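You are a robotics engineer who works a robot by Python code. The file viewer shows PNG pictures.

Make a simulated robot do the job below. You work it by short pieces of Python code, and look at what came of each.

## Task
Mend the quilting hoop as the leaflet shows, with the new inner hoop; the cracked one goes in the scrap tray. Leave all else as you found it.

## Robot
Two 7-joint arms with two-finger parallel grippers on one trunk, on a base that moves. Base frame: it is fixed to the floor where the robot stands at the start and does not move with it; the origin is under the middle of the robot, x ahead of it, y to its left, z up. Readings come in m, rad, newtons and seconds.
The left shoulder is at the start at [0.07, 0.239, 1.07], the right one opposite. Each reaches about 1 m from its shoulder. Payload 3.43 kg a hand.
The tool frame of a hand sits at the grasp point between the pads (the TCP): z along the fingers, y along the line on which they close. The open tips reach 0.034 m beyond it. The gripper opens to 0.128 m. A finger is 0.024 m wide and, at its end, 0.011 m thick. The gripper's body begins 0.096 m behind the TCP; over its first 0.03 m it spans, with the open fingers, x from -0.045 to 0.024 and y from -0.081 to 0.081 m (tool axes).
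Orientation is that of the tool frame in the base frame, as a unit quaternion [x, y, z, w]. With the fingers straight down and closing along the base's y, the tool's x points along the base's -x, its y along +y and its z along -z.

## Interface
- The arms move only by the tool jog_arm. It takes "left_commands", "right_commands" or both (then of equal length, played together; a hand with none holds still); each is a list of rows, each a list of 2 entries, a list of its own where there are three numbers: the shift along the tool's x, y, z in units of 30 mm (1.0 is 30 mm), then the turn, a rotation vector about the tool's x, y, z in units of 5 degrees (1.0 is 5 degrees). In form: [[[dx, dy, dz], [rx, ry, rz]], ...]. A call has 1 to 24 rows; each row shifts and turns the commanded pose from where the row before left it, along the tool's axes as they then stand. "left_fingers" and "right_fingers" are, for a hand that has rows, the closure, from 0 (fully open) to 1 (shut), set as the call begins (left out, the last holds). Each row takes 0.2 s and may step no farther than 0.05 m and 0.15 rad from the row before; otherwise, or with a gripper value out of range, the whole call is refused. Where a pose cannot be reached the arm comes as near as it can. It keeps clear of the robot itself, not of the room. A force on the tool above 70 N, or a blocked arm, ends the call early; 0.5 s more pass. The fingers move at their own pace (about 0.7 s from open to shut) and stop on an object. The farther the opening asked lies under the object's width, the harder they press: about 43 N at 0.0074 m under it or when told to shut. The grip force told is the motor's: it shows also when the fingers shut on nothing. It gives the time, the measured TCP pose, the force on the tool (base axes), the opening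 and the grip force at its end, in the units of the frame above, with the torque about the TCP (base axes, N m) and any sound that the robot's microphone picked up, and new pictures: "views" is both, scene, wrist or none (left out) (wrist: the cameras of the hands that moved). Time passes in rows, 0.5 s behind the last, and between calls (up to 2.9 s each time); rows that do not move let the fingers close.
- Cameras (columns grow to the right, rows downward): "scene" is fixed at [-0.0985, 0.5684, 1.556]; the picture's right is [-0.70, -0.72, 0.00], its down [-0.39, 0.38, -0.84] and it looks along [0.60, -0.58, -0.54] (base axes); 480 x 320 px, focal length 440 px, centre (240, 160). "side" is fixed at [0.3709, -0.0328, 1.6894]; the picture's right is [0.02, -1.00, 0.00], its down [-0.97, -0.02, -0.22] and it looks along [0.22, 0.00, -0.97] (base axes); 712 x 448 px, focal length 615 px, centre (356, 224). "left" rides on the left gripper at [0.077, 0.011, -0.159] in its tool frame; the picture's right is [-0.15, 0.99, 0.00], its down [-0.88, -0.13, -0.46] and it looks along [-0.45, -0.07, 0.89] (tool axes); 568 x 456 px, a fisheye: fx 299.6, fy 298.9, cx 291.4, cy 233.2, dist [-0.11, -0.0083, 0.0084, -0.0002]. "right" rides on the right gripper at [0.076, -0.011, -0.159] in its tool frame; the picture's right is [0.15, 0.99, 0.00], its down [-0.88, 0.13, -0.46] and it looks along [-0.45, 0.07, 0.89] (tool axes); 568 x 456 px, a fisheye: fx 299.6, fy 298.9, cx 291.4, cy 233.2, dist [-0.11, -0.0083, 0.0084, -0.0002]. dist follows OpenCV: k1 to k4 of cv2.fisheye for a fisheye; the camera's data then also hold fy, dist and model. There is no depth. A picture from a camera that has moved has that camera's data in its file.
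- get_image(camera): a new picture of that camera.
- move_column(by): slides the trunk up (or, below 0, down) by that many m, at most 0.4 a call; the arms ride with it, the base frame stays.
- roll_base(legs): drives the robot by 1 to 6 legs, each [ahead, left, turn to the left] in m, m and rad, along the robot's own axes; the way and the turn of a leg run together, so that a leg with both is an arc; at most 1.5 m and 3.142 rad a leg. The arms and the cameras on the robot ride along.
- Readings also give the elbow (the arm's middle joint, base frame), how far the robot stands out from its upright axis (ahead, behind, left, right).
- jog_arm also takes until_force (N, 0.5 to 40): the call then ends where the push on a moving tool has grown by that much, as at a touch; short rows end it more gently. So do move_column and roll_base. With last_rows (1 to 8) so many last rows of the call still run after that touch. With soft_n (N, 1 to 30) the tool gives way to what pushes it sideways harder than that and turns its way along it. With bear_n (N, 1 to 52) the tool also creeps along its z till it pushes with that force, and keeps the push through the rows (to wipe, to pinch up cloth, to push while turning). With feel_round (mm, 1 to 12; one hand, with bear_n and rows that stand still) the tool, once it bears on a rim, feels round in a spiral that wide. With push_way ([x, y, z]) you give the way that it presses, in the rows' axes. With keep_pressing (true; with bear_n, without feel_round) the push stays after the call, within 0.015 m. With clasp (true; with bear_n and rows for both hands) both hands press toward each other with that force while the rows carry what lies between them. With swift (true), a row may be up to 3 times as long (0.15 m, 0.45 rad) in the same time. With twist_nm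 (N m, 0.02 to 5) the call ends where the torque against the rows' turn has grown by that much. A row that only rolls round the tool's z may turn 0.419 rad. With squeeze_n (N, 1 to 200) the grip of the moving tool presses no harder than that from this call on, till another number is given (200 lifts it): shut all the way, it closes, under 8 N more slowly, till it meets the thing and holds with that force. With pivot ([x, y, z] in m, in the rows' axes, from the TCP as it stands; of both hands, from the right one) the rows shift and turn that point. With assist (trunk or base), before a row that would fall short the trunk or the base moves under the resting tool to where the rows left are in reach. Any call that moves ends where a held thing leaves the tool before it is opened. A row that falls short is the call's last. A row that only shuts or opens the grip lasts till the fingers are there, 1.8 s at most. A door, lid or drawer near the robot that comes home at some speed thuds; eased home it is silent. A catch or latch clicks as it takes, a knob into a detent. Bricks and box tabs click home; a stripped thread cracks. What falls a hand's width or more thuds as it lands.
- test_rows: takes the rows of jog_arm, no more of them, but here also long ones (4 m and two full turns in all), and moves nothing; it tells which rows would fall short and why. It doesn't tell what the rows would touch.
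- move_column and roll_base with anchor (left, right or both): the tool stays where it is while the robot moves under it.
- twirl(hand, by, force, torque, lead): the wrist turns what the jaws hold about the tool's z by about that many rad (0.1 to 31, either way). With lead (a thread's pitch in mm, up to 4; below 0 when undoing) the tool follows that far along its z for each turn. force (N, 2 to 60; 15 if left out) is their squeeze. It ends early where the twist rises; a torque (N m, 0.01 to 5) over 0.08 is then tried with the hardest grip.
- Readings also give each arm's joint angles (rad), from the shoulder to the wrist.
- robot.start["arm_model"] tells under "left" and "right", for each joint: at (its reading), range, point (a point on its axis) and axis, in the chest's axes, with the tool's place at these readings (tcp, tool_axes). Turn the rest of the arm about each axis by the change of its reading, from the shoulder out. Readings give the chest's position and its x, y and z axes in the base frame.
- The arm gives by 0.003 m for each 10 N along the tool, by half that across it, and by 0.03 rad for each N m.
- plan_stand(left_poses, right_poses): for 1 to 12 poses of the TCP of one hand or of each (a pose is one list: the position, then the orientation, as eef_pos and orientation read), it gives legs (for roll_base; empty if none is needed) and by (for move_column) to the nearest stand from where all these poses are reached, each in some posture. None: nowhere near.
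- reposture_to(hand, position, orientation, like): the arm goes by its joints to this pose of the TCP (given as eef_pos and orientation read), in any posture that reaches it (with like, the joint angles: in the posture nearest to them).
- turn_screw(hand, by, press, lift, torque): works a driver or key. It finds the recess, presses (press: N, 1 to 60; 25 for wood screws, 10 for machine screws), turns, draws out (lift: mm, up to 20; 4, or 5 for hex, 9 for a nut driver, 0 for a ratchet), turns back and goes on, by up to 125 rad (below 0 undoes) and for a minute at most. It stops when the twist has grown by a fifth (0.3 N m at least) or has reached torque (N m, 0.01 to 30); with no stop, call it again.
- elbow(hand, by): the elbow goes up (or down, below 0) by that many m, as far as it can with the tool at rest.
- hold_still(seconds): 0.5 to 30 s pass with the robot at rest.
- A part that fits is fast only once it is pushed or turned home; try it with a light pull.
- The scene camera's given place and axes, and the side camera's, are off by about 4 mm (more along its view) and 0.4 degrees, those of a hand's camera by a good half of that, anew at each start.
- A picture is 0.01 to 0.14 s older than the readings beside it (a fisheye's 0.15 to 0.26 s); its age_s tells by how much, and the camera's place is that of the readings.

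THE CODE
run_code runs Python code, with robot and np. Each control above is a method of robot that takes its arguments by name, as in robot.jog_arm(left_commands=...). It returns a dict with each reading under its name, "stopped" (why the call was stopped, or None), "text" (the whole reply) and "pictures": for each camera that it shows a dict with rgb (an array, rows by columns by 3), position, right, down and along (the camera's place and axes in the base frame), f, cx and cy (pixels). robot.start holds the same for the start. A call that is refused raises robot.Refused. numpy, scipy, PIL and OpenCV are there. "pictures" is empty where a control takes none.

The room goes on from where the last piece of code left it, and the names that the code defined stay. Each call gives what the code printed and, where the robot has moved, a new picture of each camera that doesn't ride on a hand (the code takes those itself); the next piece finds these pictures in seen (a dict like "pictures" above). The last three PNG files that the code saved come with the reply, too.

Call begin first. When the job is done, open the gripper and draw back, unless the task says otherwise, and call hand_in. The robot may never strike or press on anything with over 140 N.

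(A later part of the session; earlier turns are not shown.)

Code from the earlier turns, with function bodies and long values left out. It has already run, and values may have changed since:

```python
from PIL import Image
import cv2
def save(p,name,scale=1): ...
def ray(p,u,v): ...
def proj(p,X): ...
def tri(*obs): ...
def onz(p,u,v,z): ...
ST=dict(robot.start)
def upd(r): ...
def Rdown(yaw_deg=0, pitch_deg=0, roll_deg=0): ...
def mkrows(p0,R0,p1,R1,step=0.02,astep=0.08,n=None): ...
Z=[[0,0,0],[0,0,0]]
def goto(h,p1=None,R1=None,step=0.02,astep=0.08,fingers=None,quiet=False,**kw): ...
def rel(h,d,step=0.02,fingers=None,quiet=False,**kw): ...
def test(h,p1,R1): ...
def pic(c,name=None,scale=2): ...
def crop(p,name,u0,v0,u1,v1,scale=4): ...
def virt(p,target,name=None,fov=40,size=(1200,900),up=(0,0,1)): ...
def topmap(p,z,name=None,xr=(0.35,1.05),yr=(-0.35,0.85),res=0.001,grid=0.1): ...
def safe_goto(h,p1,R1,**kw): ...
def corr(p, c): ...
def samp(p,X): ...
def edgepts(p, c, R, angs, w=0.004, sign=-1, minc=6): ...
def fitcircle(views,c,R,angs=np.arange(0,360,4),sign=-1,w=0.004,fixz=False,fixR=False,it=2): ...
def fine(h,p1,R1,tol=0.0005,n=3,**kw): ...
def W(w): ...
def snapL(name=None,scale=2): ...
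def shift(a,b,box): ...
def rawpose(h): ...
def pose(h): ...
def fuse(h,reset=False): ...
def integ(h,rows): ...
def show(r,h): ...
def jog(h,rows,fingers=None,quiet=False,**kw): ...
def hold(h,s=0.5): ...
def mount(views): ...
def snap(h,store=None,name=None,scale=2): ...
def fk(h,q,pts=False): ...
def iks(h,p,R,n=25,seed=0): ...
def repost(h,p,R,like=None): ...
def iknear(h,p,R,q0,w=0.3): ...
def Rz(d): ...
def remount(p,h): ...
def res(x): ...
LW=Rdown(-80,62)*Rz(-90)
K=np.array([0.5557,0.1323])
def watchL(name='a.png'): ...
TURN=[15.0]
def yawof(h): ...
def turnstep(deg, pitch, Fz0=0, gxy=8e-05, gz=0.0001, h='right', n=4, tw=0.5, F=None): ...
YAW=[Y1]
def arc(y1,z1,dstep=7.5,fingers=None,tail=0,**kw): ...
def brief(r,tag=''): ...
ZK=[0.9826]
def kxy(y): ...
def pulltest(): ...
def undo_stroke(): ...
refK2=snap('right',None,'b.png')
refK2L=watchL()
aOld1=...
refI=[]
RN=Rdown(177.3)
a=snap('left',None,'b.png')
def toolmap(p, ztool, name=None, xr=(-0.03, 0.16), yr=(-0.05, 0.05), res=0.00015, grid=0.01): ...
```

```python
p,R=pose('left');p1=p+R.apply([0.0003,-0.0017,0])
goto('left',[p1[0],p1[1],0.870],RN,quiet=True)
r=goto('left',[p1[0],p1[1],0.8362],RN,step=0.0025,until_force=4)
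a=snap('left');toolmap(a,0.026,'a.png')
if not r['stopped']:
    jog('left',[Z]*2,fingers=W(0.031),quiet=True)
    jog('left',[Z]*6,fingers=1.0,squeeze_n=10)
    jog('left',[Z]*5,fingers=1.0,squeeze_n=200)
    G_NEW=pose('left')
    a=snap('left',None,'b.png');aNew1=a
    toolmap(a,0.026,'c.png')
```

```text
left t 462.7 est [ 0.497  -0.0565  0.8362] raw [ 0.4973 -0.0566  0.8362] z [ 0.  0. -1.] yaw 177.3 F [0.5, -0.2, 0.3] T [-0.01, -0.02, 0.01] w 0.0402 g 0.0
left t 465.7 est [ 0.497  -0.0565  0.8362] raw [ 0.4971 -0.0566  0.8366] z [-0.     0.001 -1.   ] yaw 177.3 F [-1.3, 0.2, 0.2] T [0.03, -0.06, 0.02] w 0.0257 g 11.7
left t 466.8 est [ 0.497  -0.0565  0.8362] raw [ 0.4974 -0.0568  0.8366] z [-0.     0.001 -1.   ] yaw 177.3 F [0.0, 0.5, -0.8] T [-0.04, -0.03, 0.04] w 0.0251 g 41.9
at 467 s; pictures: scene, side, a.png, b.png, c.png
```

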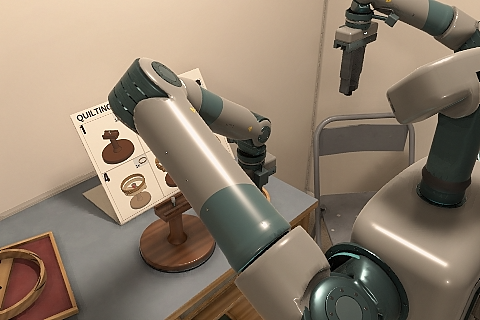

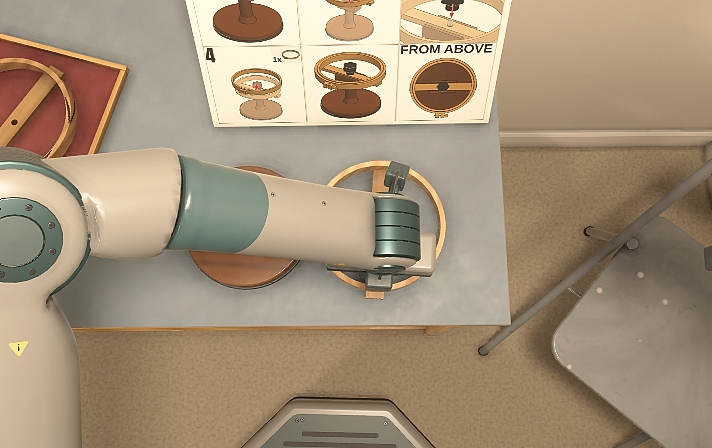

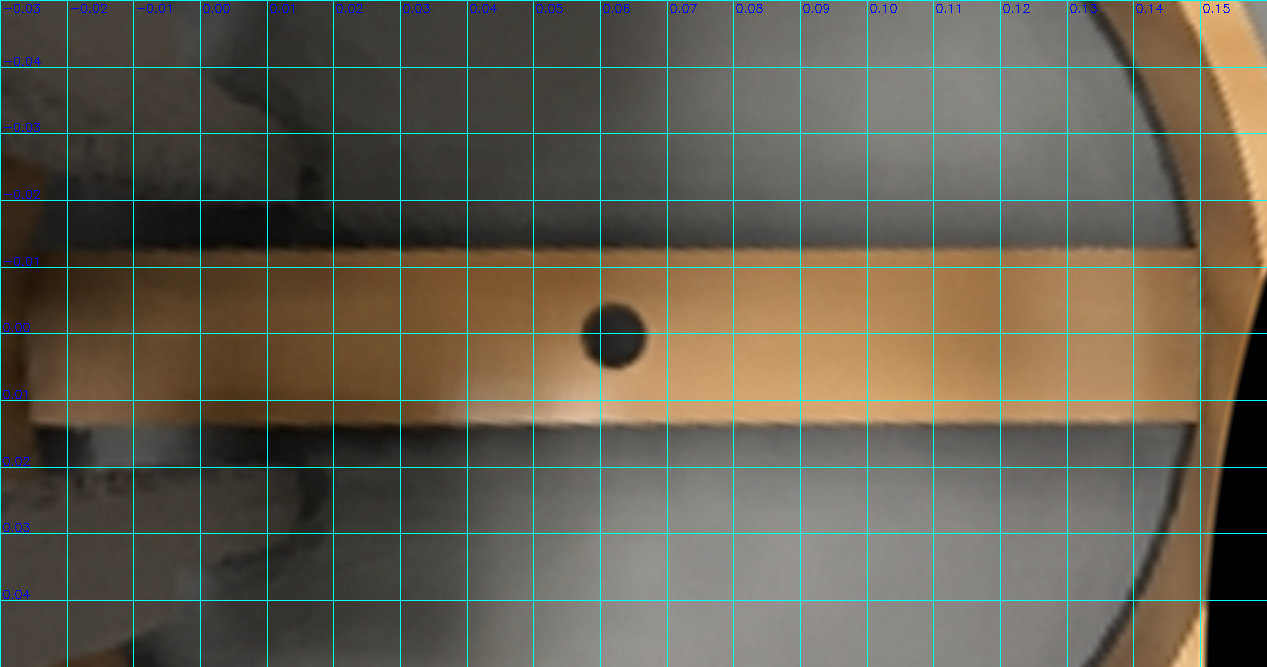

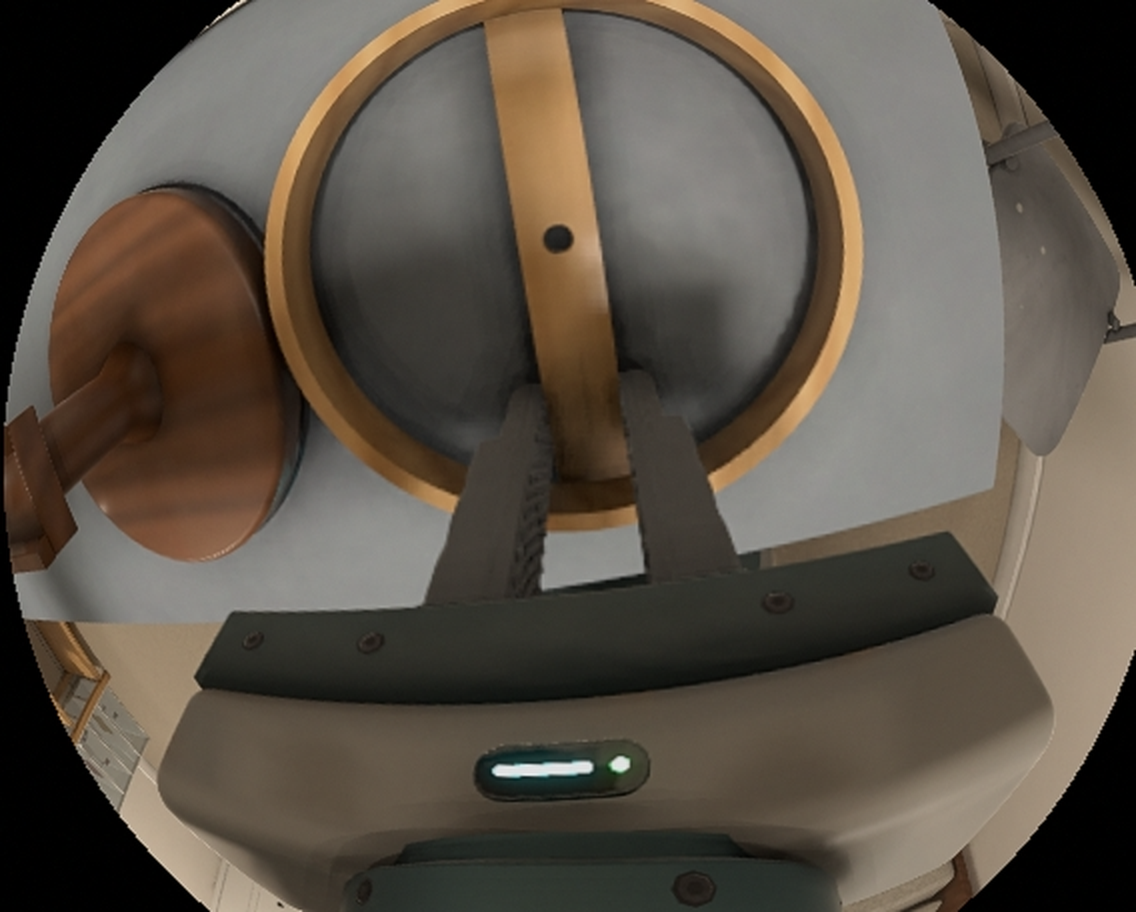

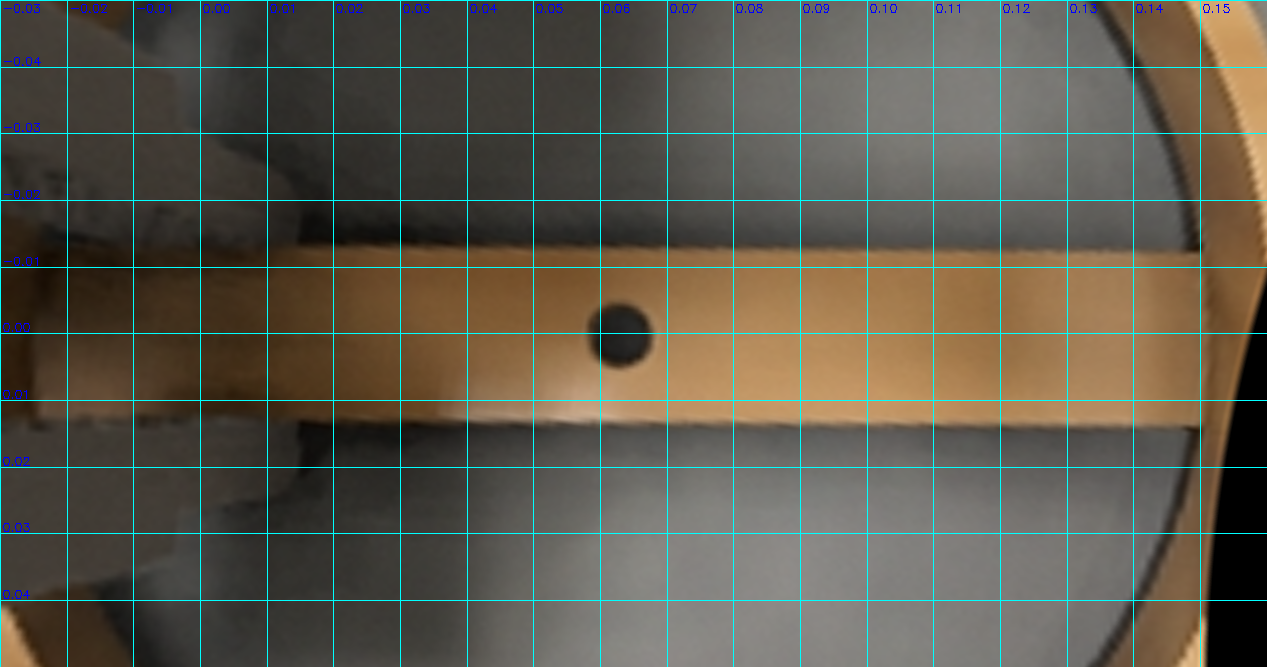

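```python
r=rel('left',[0,-0.002,0.03],step=0.004,until_force=5)
if not r['stopped']:
    rel('left',[0,0,0.16],step=0.015,quiet=True)
    safe_goto('left',[0.5556,0.1952,1.026],Rdown(90.3),step=0.015,astep=0.06)
    a=snap('left');toolmap(a,0.026,'a.png')
    goto('left',[0.5556,0.1952,0.990],Rdown(90.3),step=0.004,until_force=3)
    a=snap('left');toolmap(a,0.026,'b.png');toolmap(refI[1],0.026,'c.png')
```

```text
left t 469.5 est [ 0.4972 -0.0587  0.8666] raw [ 0.4978 -0.0593  0.868 ] z [-0.     0.001 -1.   ] yaw 177.3 F [0.4, 0.0, -1.2] T [-0.02, 0.09, -0.02] w 0.0251 g 41.8
left t 478.5 est [0.5555 0.1957 1.0264] raw [0.5558 0.1956 1.0262] z [-0.002  0.    -1.   ] yaw 90.4 F [0.2, -0.4, -0.3] T [0.05, 0.01, -0.01] w 0.0251 g 41.6
left t 481.5 est [0.5557 0.1953 0.9898] raw [0.5561 0.1955 0.9893] z [ 0.  0. -1.] yaw 90.3 F [-0.1, 0.5, -1.6] T [0.05, -0.01, -0.02] w 0.0251 g 41.3
at 482 s; pictures: scene, side, a.png, b.png, c.png
```

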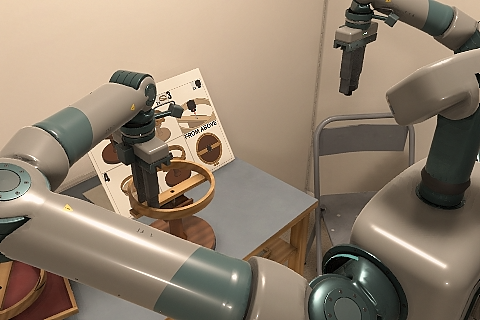

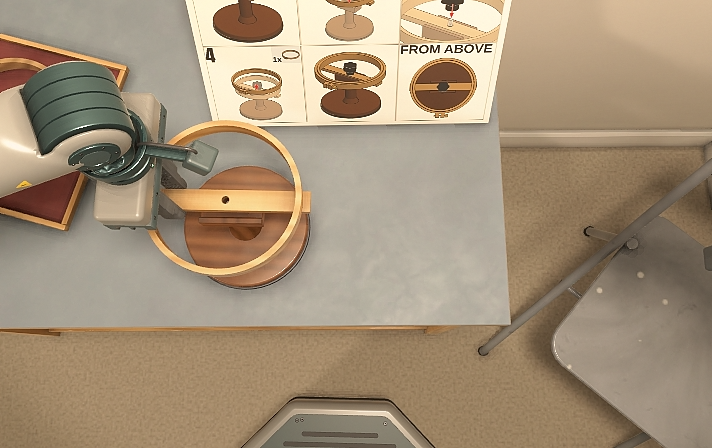

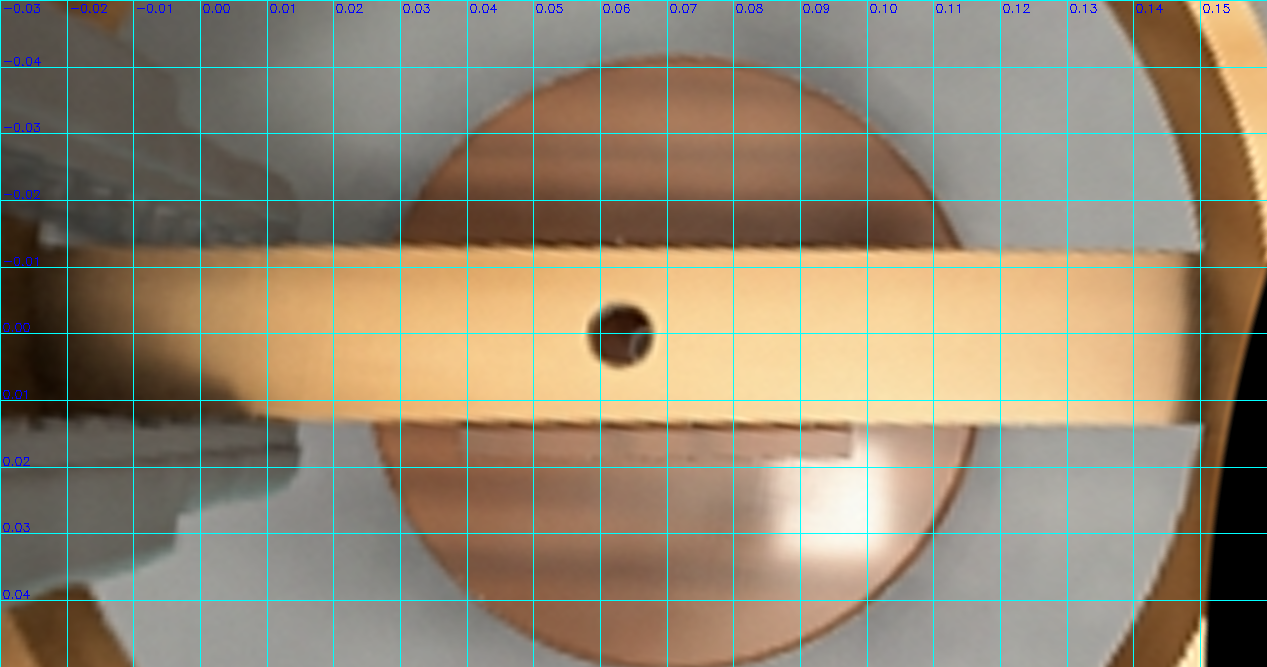

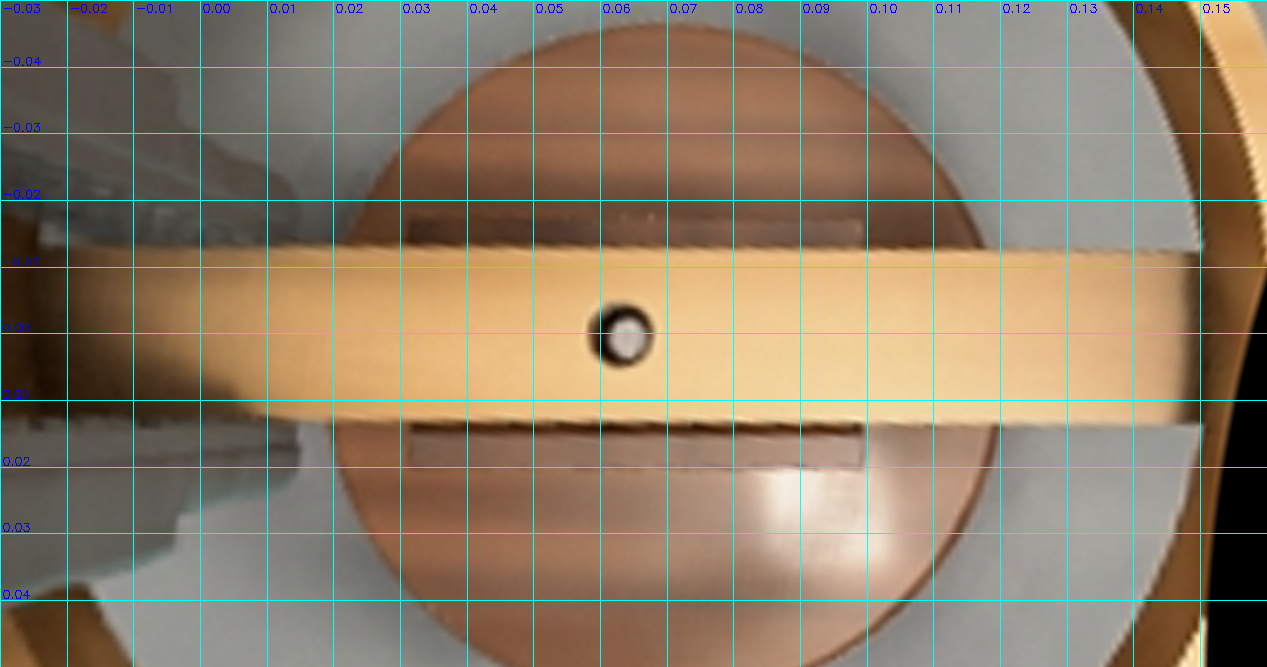

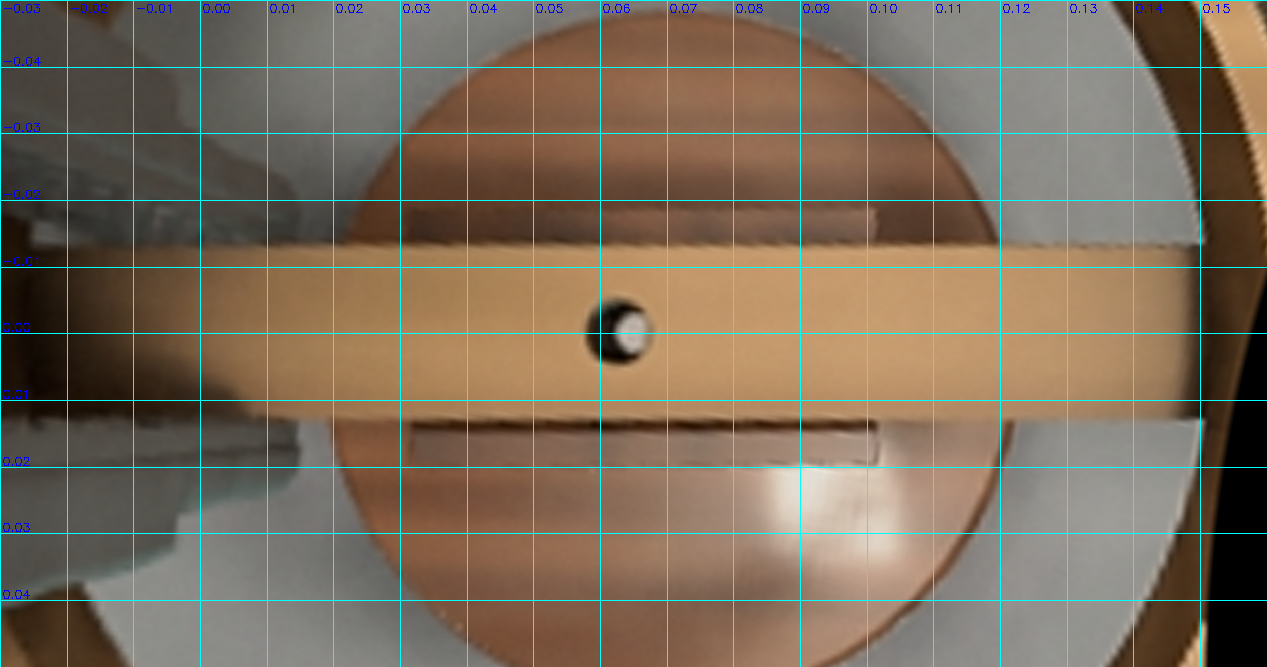

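```python
p,R=pose('left');p1=p+R.apply([-0.0004,-0.0005,0])
r=goto('left',[p1[0],p1[1],0.976],Rdown(90.3),step=0.0012,until_force=3)
a=snap('left');toolmap(a,0.026,'a.png')
if not r['stopped']:
    r=goto('left',[p1[0],p1[1],0.9575],Rdown(90.3),step=0.001,until_force=3)
    hold('left',1)
    a=snap('left');toolmap(a,0.026,'b.png')
```

```text
left t 484.8 est [0.5558 0.1959 0.9764] raw [0.5544 0.1965 0.9777] z [-0. -0. -1.] yaw 90.3 F [0.3, 0.0, -1.1] T [0.03, -0.01, 0.01] w 0.0251 g 41.3
left t 489.7 est [0.5544 0.1958 0.9609] raw [0.5544 0.1958 0.961 ] z [ 0. -0. -1.] yaw 90.3 F [0.3, 0.2, 0.3] T [0.03, 0.02, 0.02] w 0.0251 g 41.4
   > stopped in row 19 (left hand): the force on the tool changed by as much as was asked; the commanded pose now lies on the row's line, as far along as the tool got
left t 490.7 est [0.5544 0.1958 0.9609] raw [0.5545 0.1958 0.961 ] z [ 0. -0. -1.] yaw 90.3 F [0.9, 0.2, -0.6] T [0.03, 0.03, 0.0] w 0.0251 g 41.4
at 491 s; pictures: scene, side, a.png, b.png
```

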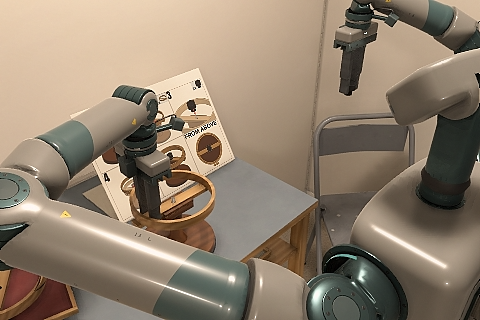

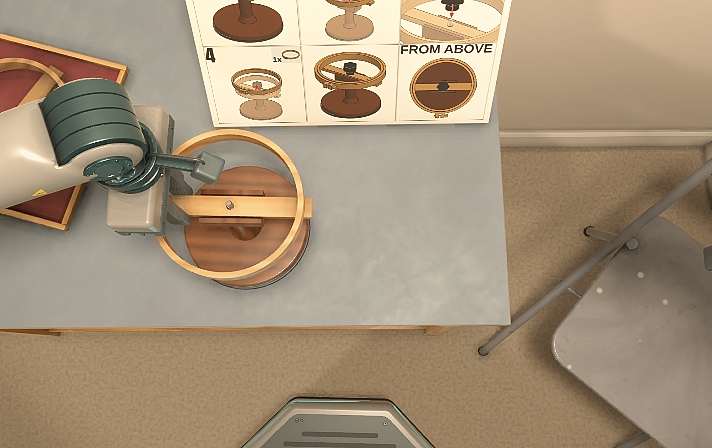

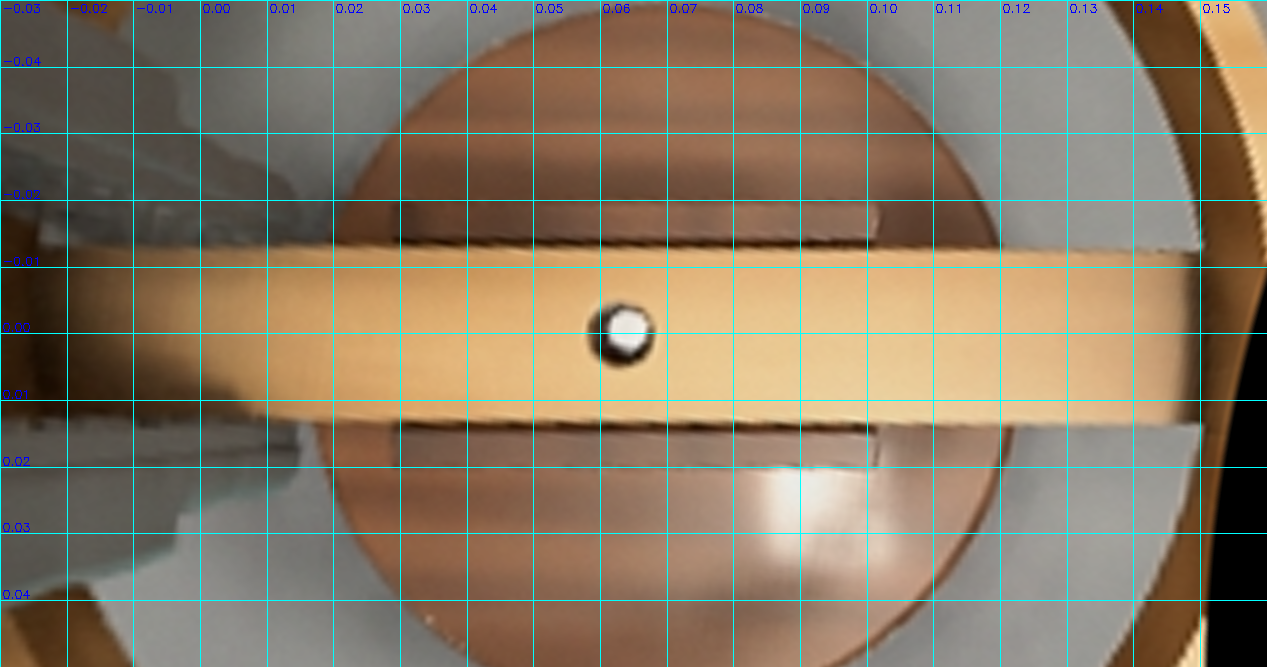

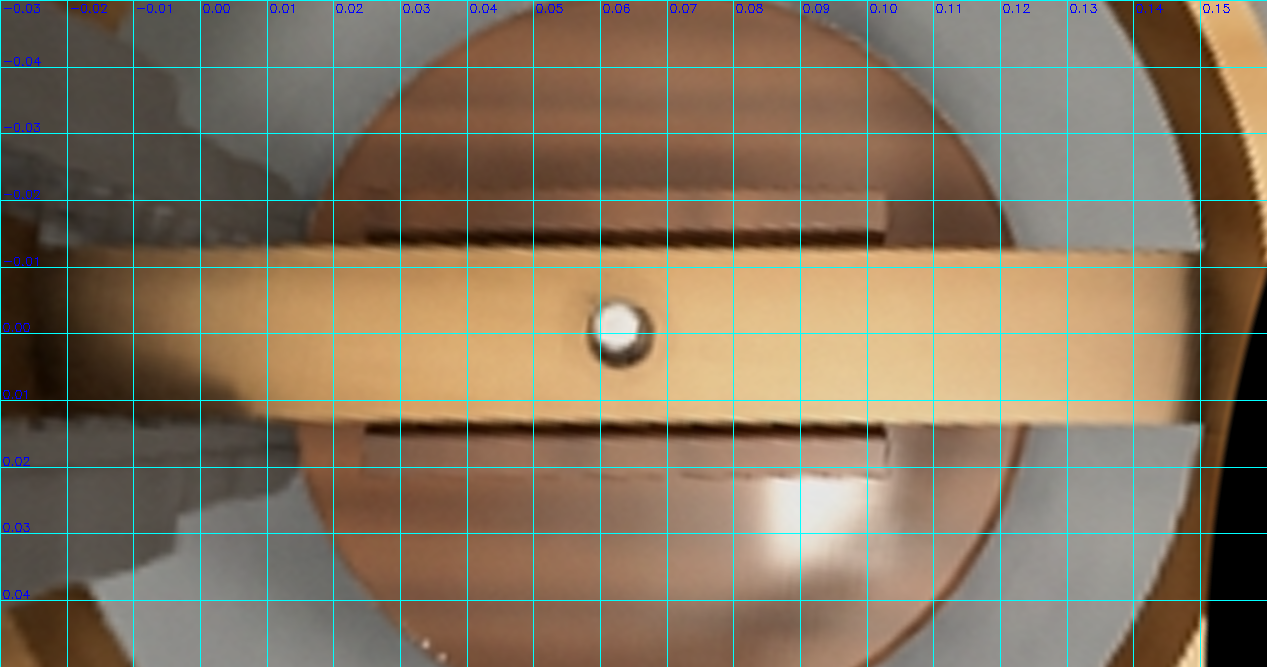

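```python
jog('left',[Z]*4,fingers=W(0.04))
r=rel('left',[0,0,0.045],step=0.004,until_force=4,quiet=True)
rel('left',[0,0,0.03],quiet=True)
a=snap('left');print(fitcircle([a],[0.5553,0.1327,0.956],0.095,angs=np.r_[130:410:3],w=0.004,fixz=True,it=3))
safe_goto('left',[0.555,0.33,1.06],Rdown(0),fingers=0.0,quiet=True)
safe_goto('left',[0.5695,0.3604,1.0],LW)
a=watchL('a.png');aS2=a
```

```text
left t 492.4 est [0.5542 0.1957 0.961 ] raw [0.5539 0.1956 0.961 ] z [ 0. -0. -1.] yaw 90.3 F [0.0, -0.5, 0.8] T [-0.01, 0.01, 0.0] w 0.04 g 0.0
(array([0.5542, 0.1331, 0.956 , 0.0959]), 92, 0.11)
left t 505.0 est [0.5698 0.3603 0.9998] raw [0.5703 0.3601 0.9993] z [ 0.156 -0.869 -0.469] yaw 10.0 F [0.7, -0.1, 0.0] T [0.01, 0.03, 0.06] w 0.1281 g 0.1
at 505 s; pictures: scene, side, a.png
```

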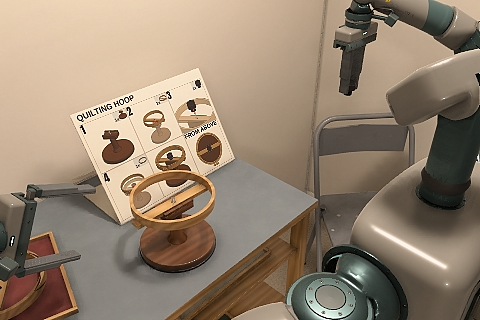

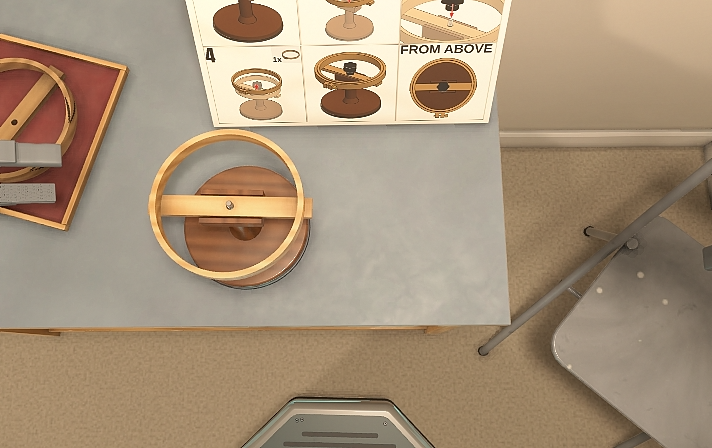

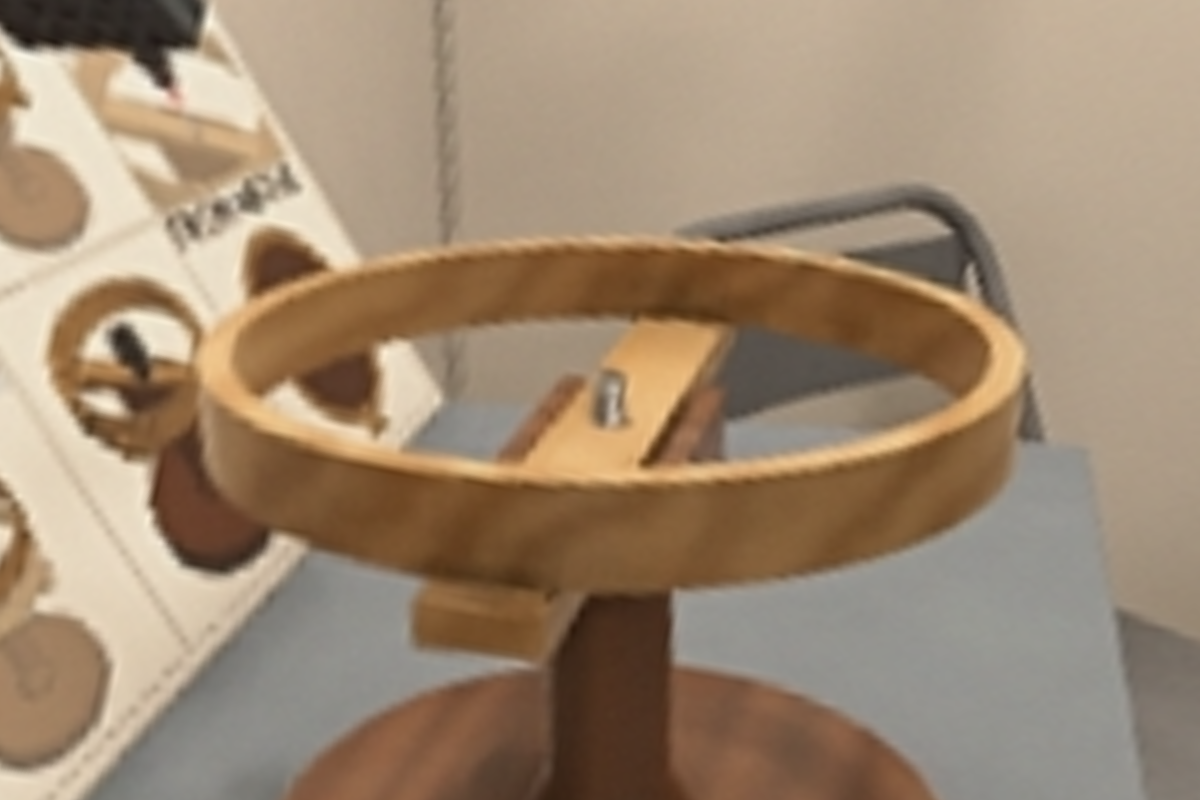

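```python
safe_goto('right',[0.557,0.1325,1.06],Rdown(34.4),quiet=True)
goto('right',[0.5568,0.1325,1.015],Rdown(34.4),step=0.008,quiet=True)
goto('right',[0.5568,0.1325,1.0027],Rdown(34.4),step=0.003,until_force=3)
b=snap('right');a=watchL('a.png')
print(b['tcp'],refK2['tcp'])
print('channel',shift(refK2,b,(265,125,350,175)),'disc',shift(refK2,b,(300,85,375,160)),'knob',shift(refK2,b,(262,172,325,240)))
A=np.concatenate([cv2.resize(x['rgb'][70:270,200:380],None,fx=4,fy=4,interpolation=cv2.INTER_CUBIC) for x in (refK2,b)],1);Image.fromarray(A).save('b.png')
A=np.concatenate([virt(x,[*K,0.945],None,fov=12,size=(700,700))['rgb'] for x in (refK2L,a)],1);Image.fromarray(A).save('c.png')
```

```text
right t 516.1 est [0.5565 0.1318 1.0029] raw [0.5556 0.1296 1.0036] z [ 0.  0. -1.] yaw 34.4 F [-0.4, 0.1, 0.0] T [-0.04, -0.02, 0.0] w 0.0352 g 23.5
[0.5565 0.1318 1.0029] [0.557  0.1325 1.0027]
channel [0.3249 1.8294] disc [-0.61    2.5679] knob [-0.265  0.557]
at 517 s; pictures: scene, side, a.png, b.png, c.png
```

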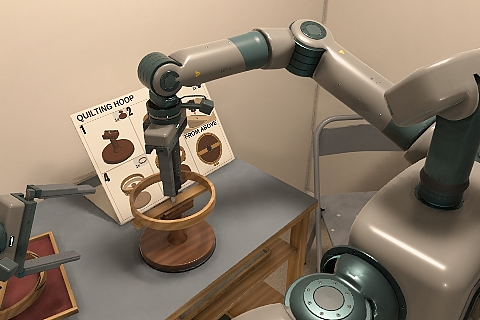

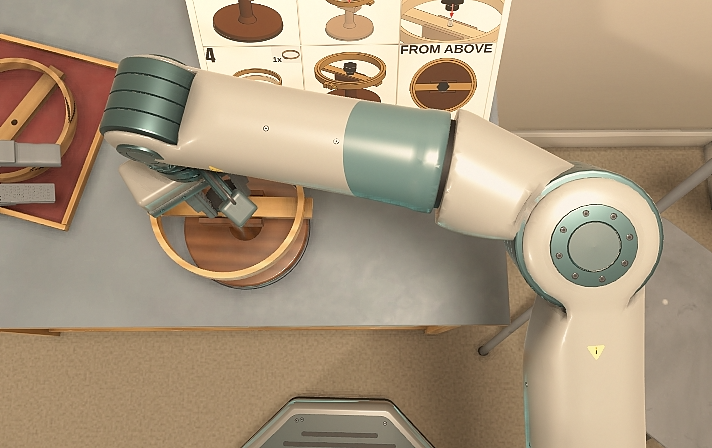

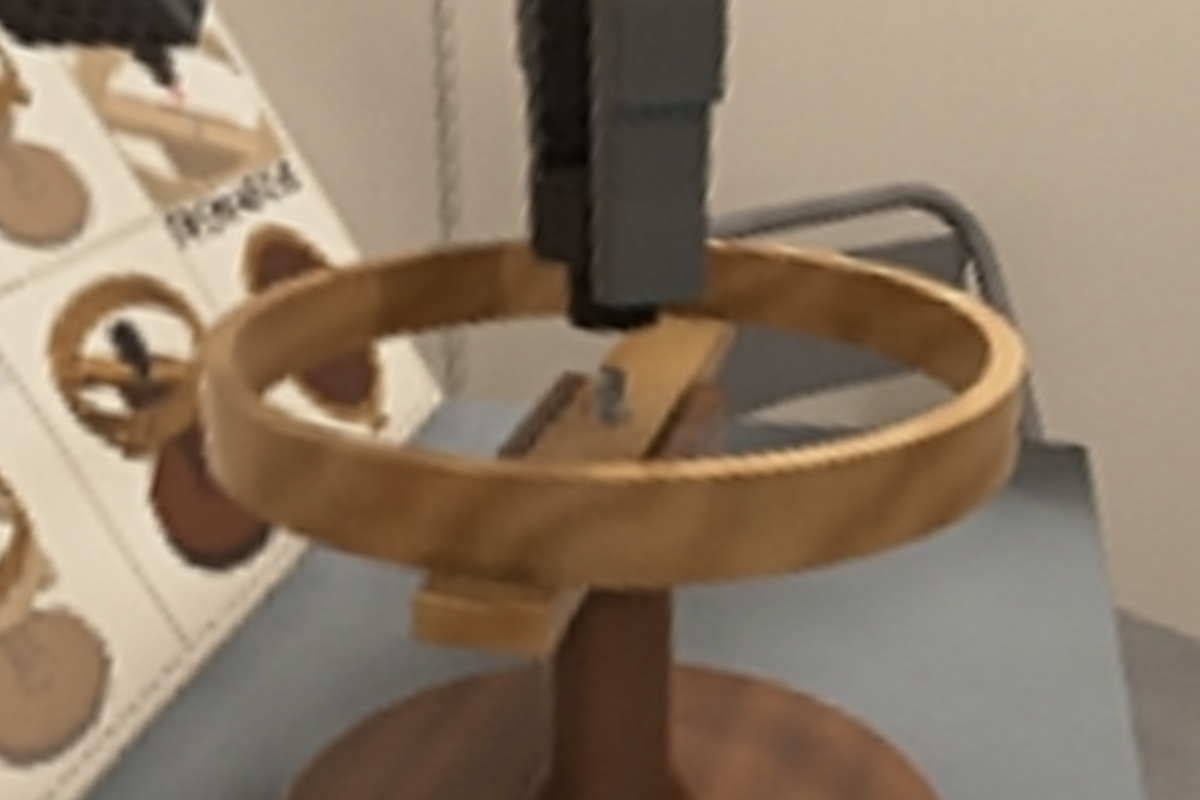

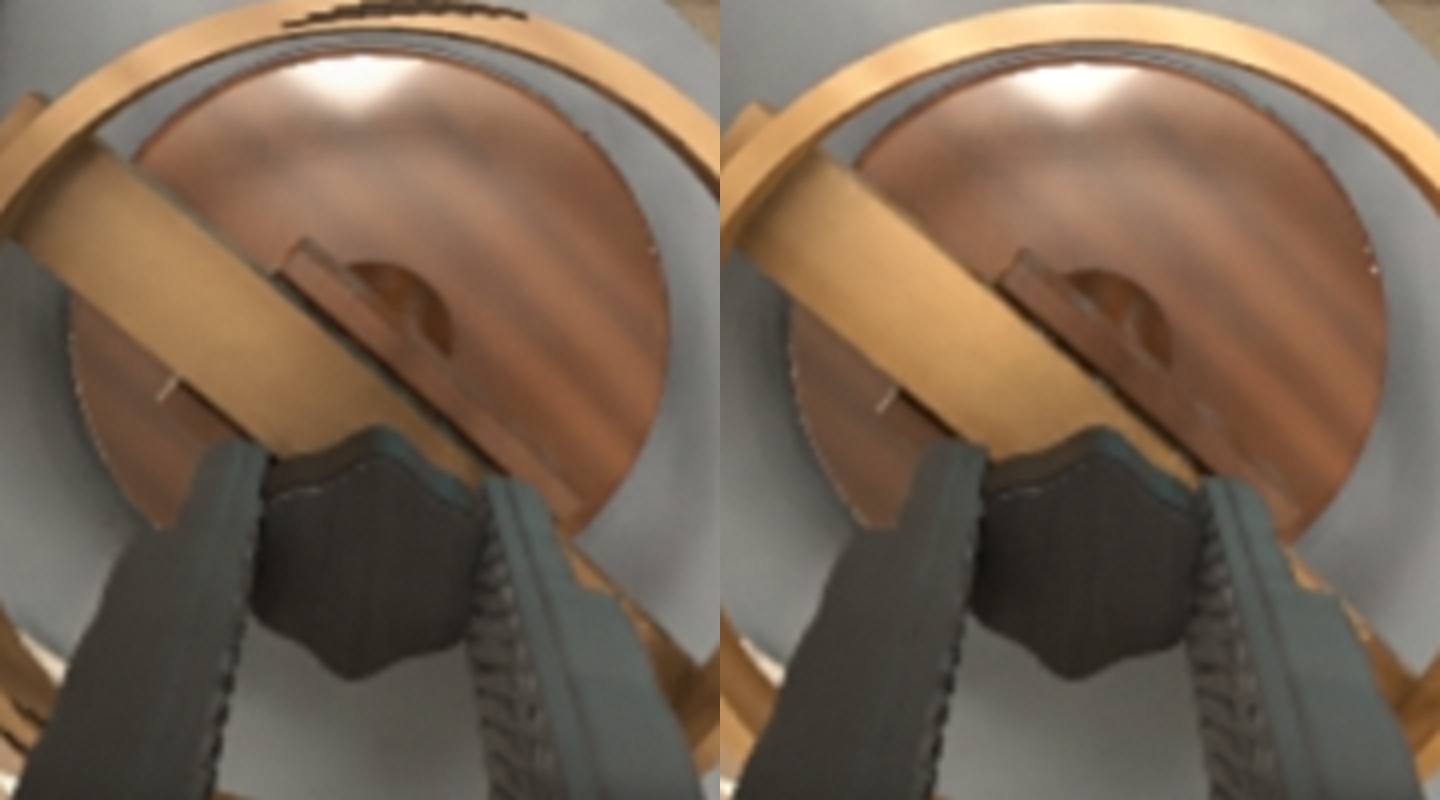

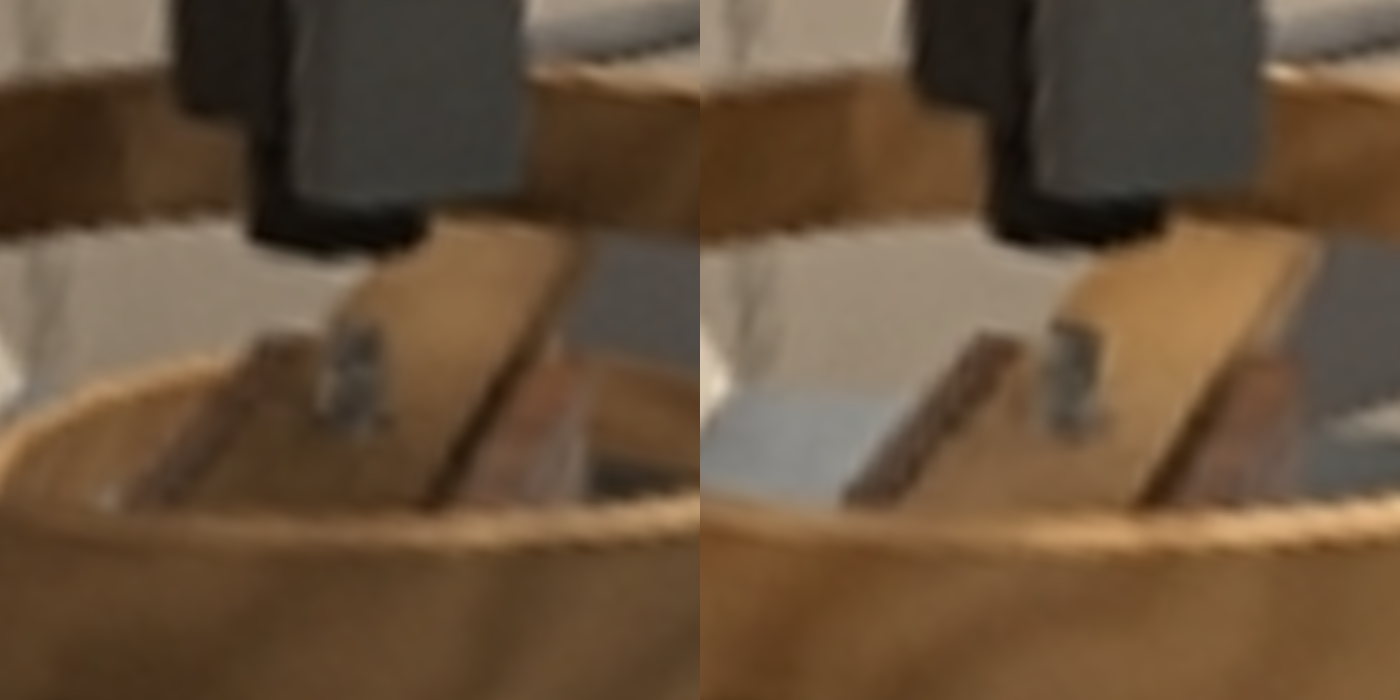

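```python
p,R=pose('right');p1=p+[0.0002,0.0005,0]
goto('right',[p1[0],p1[1],0.997],Rdown(34.4),step=0.002,until_force=3)
a=snap('left');A0=virt(a,[*K,0.945],None,fov=12,size=(700,700))['rgb']
p=pose('right')[0]
r=goto('right',[p[0],p[1],0.984],Rdown(34.4),step=0.0006,until_force=3)
hold('right',1)
a=snap('left');A=np.concatenate([A0,virt(a,[*K,0.945],None,fov=12,size=(700,700))['rgb']],1);Image.fromarray(A).save('c.png')
```

```text
right t 518.2 est [0.5567 0.1322 0.9972] raw [0.5567 0.132  0.9979] z [-0. -0. -1.] yaw 34.4 F [0.4, -0.5, -0.1] T [0.0, -0.01, -0.02] w 0.0352 g 23.0
right t 523.5 est [0.5568 0.1318 0.985 ] raw [0.5568 0.1318 0.985 ] z [-0. -0. -1.] yaw 34.4 F [-0.9, 0.9, 1.8] T [0.02, 0.02, 0.03] w 0.0352 g 23.1
   > stopped in row 22 (right hand): the force on the tool changed by as much as was asked; the commanded pose now lies on the row's line, as far along as the tool got
right t 524.5 est [0.5568 0.1318 0.985 ] raw [0.5568 0.1318 0.985 ] z [ 0.  0. -1.] yaw 34.4 F [0.2, 1.9, -0.3] T [0.03, -0.03, 0.05] w 0.0352 g 22.9
at 525 s; pictures: scene, side, c.png
```

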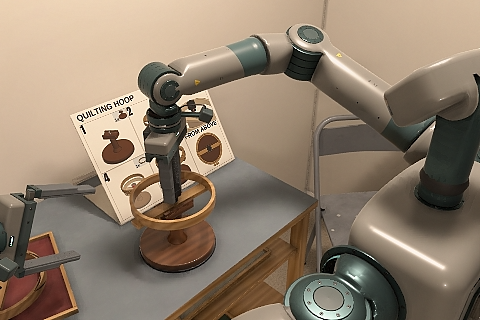

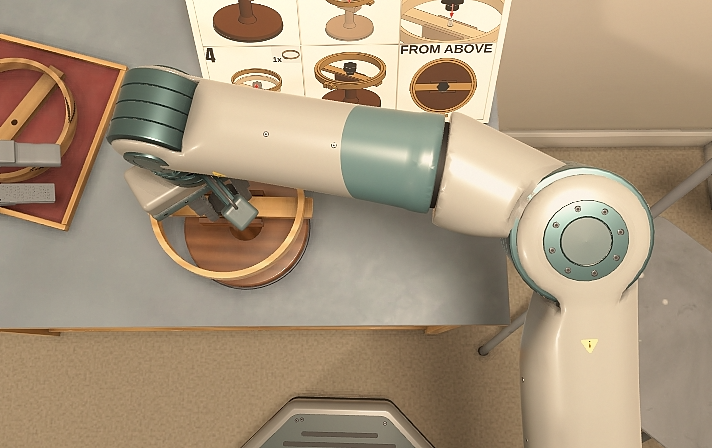

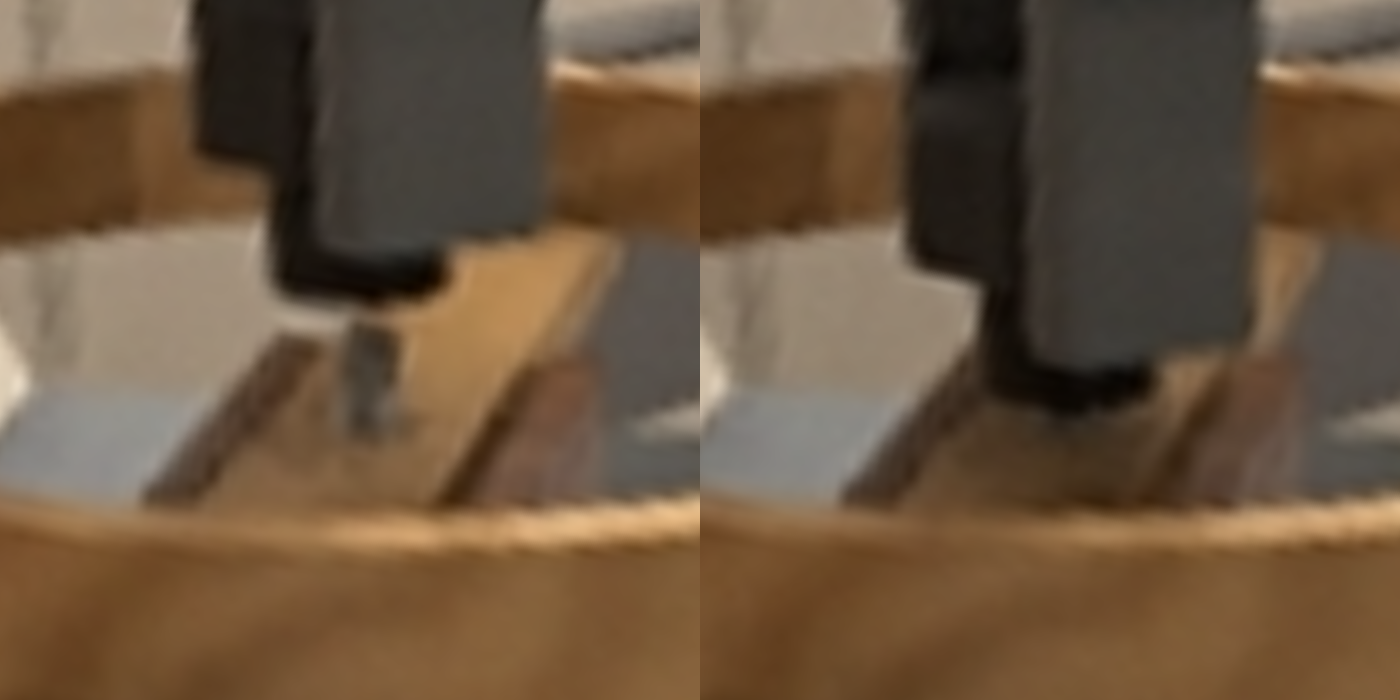

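```python
YAW[0]=34.4;TURN[0]=0;ZK[0]=0.9850;PITCH=0.0011
def tighten_part(deg,push=0.0009,tw=0.25,dstep=5.0):
    y0=YAW[0]
    ZK[0]-=PITCH*deg/360
    r=arc(YAW[0]-deg,ZK[0]-push,dstep=dstep,tail=3,twist_nm=tw)
    TURN[0]+=y0-YAW[0];brief(r);return r
arc(YAW[0],ZK[0]-0.001,tail=3)
for k in range(4):
    r=tighten_part(60)
    if r['stopped'] or np.abs(r['right_force']).max()>10: break
else:
    print(pulltest())
    r=arc(YAW[0],ZK[0],tail=3);brief(r)
a=watchL()
```

```text
turn 60 yaw -25.6 [0.5566 0.132  0.9839] [0.5568 0.1318 0.9848] F [0.2, 0.7, 3.8] T [0.03, -0.06, 0.07] w 0.0352 []
 turn 120 yaw -85.6 [0.5561 0.1318 0.9837] [0.5568 0.1319 0.9846] F [2.3, -0.6, 5.2] T [0.0, -0.01, 0.06] w 0.0352 []
 turn 180 yaw -145.5 [0.5557 0.1324 0.9834] [0.5557 0.1326 0.9833] F [1.0, 2.2, 1.1] T [0.04, -0.04, 0.03] w 0.0352 []
 turn 240 yaw -205.5 [0.5558 0.1326 0.9834] [0.5558 0.1326 0.9831] F [-2.2, -0.9, -0.9] T [0.03, -0.05, 0.02] w 0.0352 []
pull turn 240 yaw -205.5 [0.5558 0.1326 0.9858] [0.5558 0.1326 0.9831] F [0.2, 0.4, -6.7] T [0.06, -0.06, -0.03] w 0.0352 []
held
 turn 240 yaw -205.5 [0.5558 0.1326 0.9843] [0.5558 0.1326 0.9831] F [0.7, 0.7, -4.3] T [0.07, -0.05, 0.03] w 0.0352 []
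at 541 s; pictures: scene, side, a.png
```

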